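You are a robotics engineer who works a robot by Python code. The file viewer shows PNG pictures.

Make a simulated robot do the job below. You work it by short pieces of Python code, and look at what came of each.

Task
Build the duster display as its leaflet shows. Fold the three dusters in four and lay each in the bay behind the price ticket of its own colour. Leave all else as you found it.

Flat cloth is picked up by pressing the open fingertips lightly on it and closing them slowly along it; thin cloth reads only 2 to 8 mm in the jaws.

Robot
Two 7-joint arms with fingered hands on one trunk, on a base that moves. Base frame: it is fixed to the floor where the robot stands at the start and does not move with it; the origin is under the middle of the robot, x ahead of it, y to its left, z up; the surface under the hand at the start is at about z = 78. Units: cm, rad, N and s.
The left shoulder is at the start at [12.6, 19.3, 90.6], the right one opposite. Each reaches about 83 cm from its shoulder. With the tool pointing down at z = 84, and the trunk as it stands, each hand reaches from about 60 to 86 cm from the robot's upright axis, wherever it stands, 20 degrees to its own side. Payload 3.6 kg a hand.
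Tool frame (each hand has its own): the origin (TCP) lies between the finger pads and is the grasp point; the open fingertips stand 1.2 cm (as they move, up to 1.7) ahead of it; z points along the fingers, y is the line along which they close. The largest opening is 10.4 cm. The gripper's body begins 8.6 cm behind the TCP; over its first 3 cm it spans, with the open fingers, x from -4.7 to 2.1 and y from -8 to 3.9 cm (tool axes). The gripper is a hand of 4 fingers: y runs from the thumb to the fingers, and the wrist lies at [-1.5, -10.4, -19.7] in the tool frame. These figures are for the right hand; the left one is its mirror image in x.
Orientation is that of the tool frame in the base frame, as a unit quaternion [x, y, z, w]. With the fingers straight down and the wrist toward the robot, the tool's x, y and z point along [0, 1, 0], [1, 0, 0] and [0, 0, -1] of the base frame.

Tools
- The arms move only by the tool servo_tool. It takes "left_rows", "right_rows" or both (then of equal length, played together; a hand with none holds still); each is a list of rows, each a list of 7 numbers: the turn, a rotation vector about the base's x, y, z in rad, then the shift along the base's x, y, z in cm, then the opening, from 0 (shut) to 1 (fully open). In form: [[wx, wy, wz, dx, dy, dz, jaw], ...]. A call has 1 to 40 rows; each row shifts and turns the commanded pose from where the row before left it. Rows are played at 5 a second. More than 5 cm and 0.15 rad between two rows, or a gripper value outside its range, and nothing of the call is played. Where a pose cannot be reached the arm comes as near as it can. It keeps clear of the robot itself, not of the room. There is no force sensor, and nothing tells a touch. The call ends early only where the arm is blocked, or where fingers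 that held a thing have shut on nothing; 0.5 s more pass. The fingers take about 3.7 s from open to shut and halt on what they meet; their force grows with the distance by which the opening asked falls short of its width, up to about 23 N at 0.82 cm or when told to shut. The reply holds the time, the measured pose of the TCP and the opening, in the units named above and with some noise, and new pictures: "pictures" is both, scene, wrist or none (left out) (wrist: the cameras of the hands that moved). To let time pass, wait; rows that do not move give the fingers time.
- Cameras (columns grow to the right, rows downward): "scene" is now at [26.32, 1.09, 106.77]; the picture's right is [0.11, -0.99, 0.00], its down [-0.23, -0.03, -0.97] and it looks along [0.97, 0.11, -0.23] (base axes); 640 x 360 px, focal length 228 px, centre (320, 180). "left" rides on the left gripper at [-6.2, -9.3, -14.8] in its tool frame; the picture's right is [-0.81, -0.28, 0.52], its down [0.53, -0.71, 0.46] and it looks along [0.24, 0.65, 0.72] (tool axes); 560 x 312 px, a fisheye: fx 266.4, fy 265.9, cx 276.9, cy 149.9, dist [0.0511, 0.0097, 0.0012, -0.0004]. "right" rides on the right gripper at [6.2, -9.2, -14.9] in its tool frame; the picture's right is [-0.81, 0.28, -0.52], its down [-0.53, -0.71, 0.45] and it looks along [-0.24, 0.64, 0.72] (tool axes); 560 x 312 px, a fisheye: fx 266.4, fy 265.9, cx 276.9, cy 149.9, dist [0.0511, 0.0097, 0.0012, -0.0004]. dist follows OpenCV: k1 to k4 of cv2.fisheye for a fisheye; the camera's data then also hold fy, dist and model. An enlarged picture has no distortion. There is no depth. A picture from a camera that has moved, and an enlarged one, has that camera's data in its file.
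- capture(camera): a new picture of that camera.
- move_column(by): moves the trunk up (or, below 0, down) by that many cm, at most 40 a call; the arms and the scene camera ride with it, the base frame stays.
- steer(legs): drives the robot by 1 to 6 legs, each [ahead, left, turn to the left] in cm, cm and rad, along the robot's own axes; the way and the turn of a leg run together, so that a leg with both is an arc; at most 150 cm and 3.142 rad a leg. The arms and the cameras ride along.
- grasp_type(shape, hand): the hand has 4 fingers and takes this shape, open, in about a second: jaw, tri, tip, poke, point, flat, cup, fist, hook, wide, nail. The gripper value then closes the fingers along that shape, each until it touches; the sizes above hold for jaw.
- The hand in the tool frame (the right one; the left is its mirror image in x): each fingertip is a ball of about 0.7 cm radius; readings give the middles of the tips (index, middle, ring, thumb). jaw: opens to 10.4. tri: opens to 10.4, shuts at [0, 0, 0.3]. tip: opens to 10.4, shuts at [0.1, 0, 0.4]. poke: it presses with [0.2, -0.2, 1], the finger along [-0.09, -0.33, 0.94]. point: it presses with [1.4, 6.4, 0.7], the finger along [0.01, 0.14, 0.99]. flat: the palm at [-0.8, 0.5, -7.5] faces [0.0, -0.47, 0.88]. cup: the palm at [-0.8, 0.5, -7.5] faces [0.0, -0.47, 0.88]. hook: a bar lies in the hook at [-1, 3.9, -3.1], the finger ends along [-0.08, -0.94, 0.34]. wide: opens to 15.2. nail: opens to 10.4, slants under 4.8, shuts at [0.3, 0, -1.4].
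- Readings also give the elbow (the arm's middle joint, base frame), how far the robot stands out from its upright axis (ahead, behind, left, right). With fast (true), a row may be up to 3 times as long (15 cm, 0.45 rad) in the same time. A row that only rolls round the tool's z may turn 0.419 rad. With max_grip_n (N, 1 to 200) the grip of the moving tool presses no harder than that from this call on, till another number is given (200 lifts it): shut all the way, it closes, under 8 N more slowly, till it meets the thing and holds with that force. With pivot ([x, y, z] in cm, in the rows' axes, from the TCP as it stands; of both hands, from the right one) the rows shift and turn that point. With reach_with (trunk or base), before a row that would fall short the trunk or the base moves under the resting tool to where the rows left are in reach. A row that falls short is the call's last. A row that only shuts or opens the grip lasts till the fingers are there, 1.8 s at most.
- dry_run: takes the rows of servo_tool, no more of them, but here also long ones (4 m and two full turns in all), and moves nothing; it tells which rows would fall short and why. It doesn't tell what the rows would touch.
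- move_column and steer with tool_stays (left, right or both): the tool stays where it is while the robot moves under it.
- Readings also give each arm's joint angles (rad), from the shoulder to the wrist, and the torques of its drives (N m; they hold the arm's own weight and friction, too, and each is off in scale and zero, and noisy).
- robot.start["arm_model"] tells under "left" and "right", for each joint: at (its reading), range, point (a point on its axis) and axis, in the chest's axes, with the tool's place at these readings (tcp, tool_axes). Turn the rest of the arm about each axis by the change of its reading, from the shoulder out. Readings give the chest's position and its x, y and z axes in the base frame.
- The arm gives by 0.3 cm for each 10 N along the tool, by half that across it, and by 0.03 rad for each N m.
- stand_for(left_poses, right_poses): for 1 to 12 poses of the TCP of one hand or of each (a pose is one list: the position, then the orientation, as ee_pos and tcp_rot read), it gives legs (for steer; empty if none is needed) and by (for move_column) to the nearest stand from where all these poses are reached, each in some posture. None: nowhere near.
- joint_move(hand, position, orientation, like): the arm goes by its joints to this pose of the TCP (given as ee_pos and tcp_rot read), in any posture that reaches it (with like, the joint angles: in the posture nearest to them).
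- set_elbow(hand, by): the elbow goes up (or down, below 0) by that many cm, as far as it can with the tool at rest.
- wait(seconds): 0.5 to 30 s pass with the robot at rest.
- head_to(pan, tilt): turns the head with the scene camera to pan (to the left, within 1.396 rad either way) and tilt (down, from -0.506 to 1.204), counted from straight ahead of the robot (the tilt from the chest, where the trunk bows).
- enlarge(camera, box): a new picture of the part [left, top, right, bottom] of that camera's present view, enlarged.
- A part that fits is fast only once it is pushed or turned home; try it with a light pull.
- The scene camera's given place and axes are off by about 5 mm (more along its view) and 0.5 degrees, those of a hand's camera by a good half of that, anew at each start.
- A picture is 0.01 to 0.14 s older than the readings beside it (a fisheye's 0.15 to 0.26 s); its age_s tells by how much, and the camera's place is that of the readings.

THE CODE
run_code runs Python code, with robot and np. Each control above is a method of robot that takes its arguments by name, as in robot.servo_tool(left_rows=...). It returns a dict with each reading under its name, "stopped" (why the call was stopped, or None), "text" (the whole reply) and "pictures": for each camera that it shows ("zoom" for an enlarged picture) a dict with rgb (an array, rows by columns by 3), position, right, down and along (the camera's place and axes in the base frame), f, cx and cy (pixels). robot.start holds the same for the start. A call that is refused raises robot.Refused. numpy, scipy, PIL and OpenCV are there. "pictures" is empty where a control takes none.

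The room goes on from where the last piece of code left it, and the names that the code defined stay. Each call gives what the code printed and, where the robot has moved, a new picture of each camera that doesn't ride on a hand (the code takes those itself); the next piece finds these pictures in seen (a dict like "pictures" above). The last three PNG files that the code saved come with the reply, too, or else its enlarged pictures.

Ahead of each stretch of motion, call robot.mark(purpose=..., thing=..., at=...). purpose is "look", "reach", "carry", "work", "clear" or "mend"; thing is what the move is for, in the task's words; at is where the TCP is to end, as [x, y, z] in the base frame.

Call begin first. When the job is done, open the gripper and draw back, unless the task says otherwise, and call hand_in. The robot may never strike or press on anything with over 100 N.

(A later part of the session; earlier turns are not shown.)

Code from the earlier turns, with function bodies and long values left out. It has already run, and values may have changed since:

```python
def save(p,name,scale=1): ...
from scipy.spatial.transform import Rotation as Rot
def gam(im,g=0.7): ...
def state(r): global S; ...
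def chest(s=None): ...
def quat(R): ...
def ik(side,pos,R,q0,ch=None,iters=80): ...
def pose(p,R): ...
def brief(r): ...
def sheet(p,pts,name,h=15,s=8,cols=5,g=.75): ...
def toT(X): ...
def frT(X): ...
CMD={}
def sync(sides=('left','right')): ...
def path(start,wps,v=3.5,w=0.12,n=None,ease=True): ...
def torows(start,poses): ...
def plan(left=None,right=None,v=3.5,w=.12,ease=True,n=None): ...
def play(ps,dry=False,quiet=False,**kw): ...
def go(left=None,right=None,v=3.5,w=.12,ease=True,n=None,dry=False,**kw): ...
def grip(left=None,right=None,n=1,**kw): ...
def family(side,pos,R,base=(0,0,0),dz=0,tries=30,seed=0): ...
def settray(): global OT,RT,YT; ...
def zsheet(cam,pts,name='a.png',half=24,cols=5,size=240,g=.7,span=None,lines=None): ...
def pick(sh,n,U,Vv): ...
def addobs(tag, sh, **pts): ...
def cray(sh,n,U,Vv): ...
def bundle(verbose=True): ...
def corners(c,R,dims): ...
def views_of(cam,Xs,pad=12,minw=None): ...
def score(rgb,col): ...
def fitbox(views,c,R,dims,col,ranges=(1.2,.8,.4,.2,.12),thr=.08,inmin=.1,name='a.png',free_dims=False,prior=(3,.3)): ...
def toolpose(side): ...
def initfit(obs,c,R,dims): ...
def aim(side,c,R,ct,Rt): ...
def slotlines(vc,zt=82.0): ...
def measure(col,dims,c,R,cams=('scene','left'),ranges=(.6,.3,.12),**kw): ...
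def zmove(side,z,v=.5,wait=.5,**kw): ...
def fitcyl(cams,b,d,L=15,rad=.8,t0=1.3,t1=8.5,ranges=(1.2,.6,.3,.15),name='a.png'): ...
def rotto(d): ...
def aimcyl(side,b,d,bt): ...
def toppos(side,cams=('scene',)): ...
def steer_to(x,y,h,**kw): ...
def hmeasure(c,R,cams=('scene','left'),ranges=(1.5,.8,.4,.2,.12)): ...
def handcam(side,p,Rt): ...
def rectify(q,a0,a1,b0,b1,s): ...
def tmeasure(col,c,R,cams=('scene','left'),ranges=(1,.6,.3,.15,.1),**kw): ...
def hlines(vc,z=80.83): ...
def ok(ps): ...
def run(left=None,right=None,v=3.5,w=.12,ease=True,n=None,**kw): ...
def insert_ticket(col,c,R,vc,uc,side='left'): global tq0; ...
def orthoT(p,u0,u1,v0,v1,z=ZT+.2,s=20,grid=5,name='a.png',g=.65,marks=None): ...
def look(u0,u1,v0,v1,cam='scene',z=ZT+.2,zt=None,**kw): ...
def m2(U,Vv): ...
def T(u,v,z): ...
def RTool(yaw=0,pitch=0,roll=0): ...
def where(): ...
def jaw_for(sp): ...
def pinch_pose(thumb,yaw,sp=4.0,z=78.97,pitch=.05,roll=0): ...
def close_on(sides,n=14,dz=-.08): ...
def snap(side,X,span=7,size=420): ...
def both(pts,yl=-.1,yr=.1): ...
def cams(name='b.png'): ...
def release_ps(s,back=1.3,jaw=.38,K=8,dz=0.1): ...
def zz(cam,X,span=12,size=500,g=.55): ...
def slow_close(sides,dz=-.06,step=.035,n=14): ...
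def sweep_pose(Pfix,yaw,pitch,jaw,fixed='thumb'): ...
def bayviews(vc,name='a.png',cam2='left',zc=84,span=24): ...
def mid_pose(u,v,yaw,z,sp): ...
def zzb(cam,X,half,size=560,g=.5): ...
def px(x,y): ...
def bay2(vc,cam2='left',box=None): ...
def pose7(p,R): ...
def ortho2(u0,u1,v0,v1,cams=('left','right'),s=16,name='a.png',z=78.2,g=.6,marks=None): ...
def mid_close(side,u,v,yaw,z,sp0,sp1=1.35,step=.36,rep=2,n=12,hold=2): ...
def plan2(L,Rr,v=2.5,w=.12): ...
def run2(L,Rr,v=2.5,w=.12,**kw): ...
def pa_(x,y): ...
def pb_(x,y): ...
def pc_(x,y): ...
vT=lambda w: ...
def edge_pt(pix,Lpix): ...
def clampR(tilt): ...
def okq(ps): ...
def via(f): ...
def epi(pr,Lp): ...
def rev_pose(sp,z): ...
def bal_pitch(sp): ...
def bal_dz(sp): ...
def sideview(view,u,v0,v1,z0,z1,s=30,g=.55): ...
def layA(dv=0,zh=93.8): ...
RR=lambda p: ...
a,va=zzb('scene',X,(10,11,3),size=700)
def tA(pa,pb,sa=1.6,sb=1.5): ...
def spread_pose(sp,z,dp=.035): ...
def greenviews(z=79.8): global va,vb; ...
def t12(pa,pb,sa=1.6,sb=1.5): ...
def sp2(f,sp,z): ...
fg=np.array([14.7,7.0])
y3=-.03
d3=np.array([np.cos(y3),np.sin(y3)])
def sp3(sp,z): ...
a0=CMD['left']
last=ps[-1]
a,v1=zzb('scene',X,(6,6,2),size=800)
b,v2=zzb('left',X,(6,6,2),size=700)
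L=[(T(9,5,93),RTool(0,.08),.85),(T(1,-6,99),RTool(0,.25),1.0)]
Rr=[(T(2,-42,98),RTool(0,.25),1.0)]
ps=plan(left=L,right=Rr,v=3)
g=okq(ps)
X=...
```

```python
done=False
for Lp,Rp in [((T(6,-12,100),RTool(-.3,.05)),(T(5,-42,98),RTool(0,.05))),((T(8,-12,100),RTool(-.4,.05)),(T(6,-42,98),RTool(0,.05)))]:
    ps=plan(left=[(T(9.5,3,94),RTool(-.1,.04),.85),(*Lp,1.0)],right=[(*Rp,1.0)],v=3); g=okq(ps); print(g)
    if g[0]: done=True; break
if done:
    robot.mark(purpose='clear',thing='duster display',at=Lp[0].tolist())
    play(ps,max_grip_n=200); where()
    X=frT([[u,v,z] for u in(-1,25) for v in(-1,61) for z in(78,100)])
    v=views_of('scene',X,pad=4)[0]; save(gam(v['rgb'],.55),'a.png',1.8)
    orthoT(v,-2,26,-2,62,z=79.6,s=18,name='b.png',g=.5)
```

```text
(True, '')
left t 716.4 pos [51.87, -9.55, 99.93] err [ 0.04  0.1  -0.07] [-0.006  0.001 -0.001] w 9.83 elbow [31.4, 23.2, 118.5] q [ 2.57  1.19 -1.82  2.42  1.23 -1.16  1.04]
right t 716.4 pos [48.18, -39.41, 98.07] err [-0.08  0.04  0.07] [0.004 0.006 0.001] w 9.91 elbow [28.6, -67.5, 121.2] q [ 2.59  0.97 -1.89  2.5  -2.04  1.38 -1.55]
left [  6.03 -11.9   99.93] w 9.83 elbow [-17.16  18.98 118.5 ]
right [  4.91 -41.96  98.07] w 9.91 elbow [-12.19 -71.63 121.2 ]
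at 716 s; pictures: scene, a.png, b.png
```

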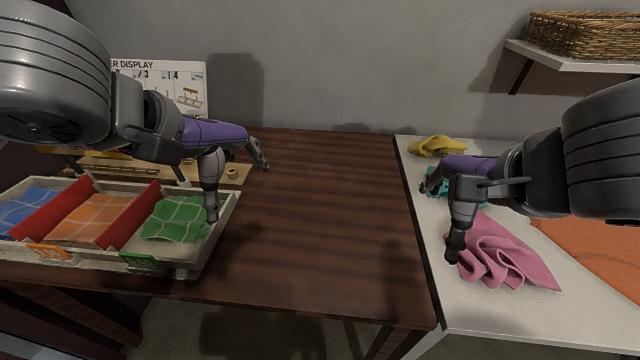

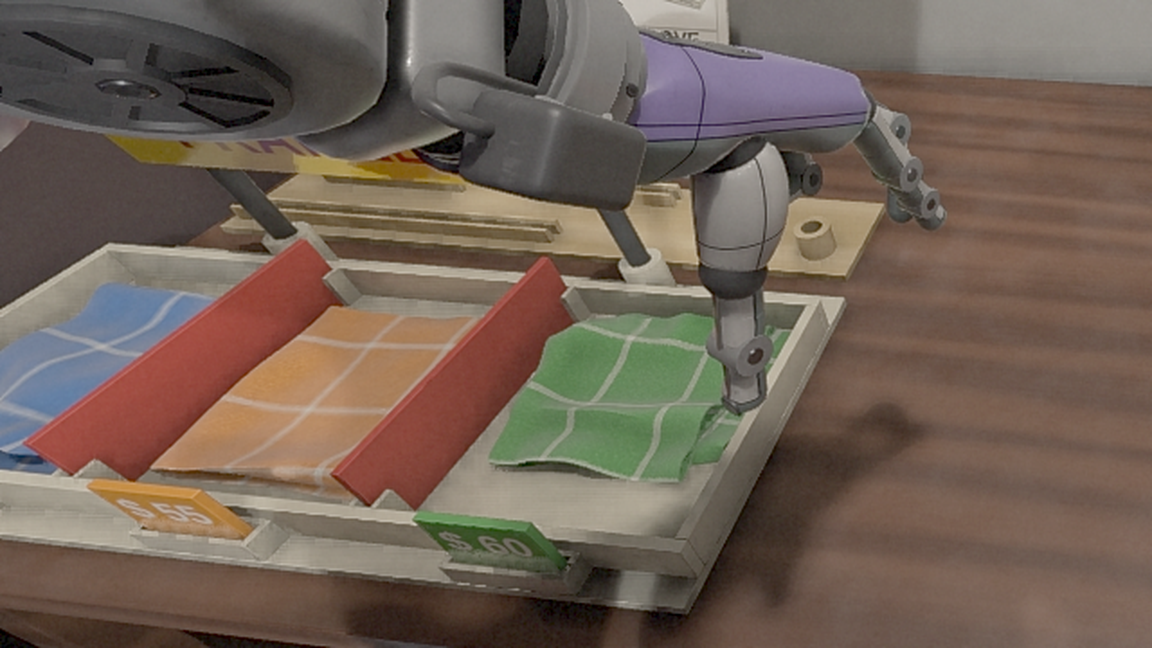

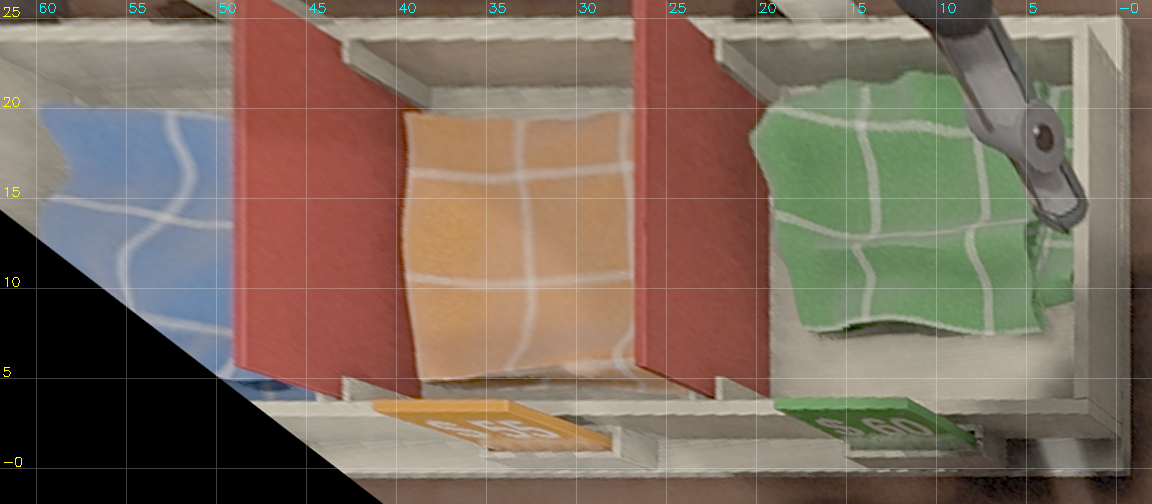

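```python
robot.mark(purpose='look',thing='duster display',at=T(6,-12,100).tolist())
r=robot.head_to(pan=.75,tilt=.6); state(r)
X=frT([[u,v,z] for u in(-1,25) for v in(-1,61) for z in(78,99)])
v=views_of('scene',X,pad=4)[0]; save(gam(v['rgb'],.55),'a.png',1.8)
orthoT(v,-3,26,-2,62,z=79.6,s=18,name='b.png',g=.5); cams('c.png')
```

```text
at 718 s; pictures: scene, a.png, b.png, c.png
```

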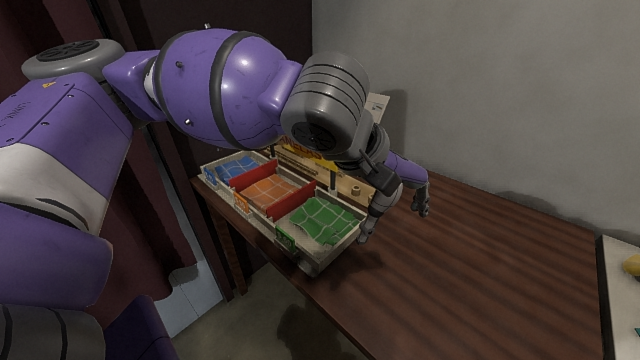

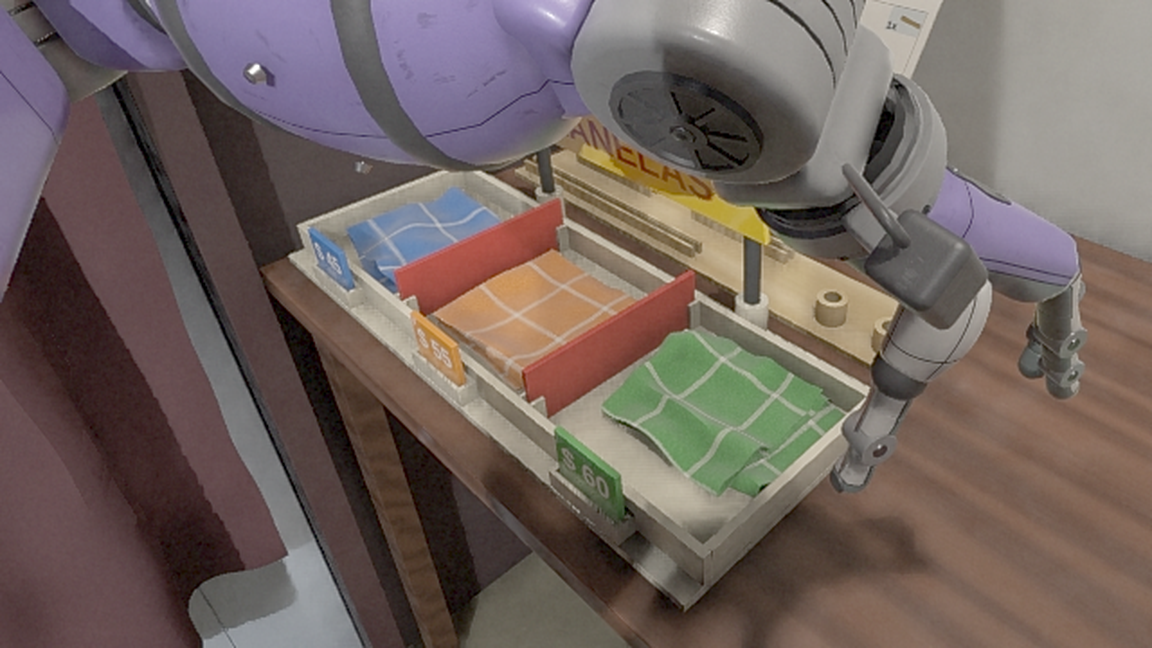

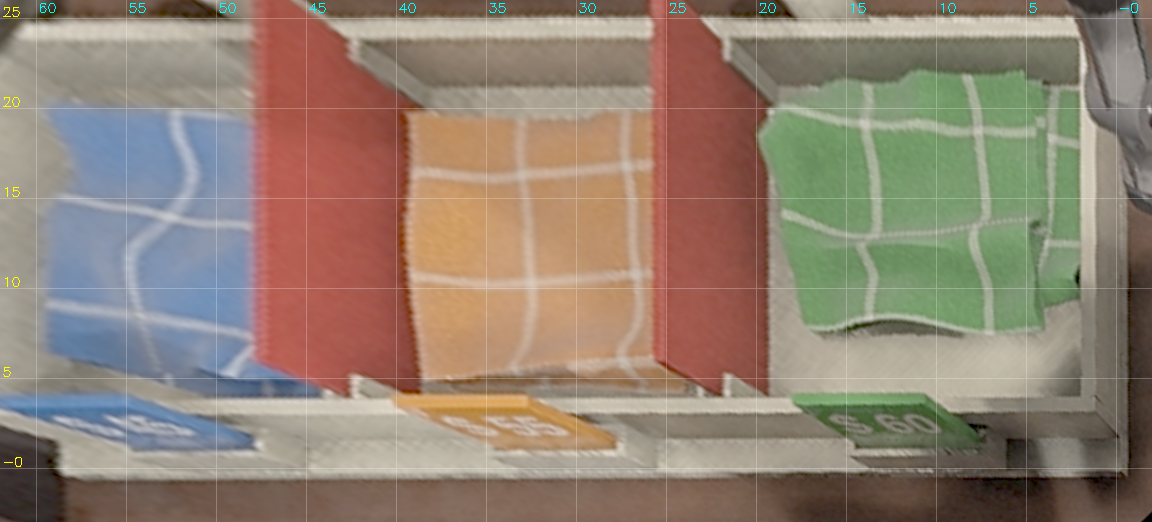

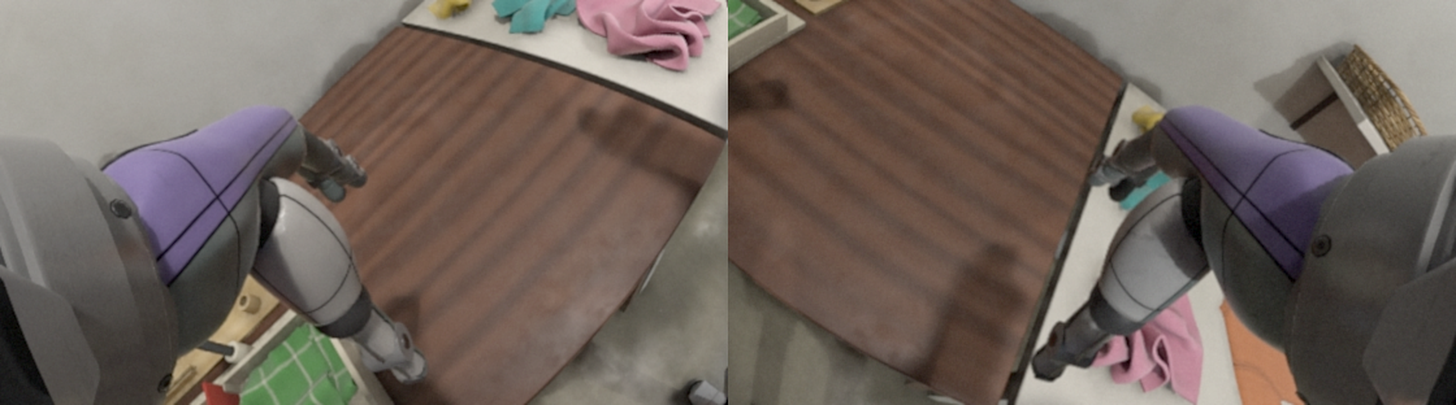

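Request:
hand_in()

```text
Handed in.
```

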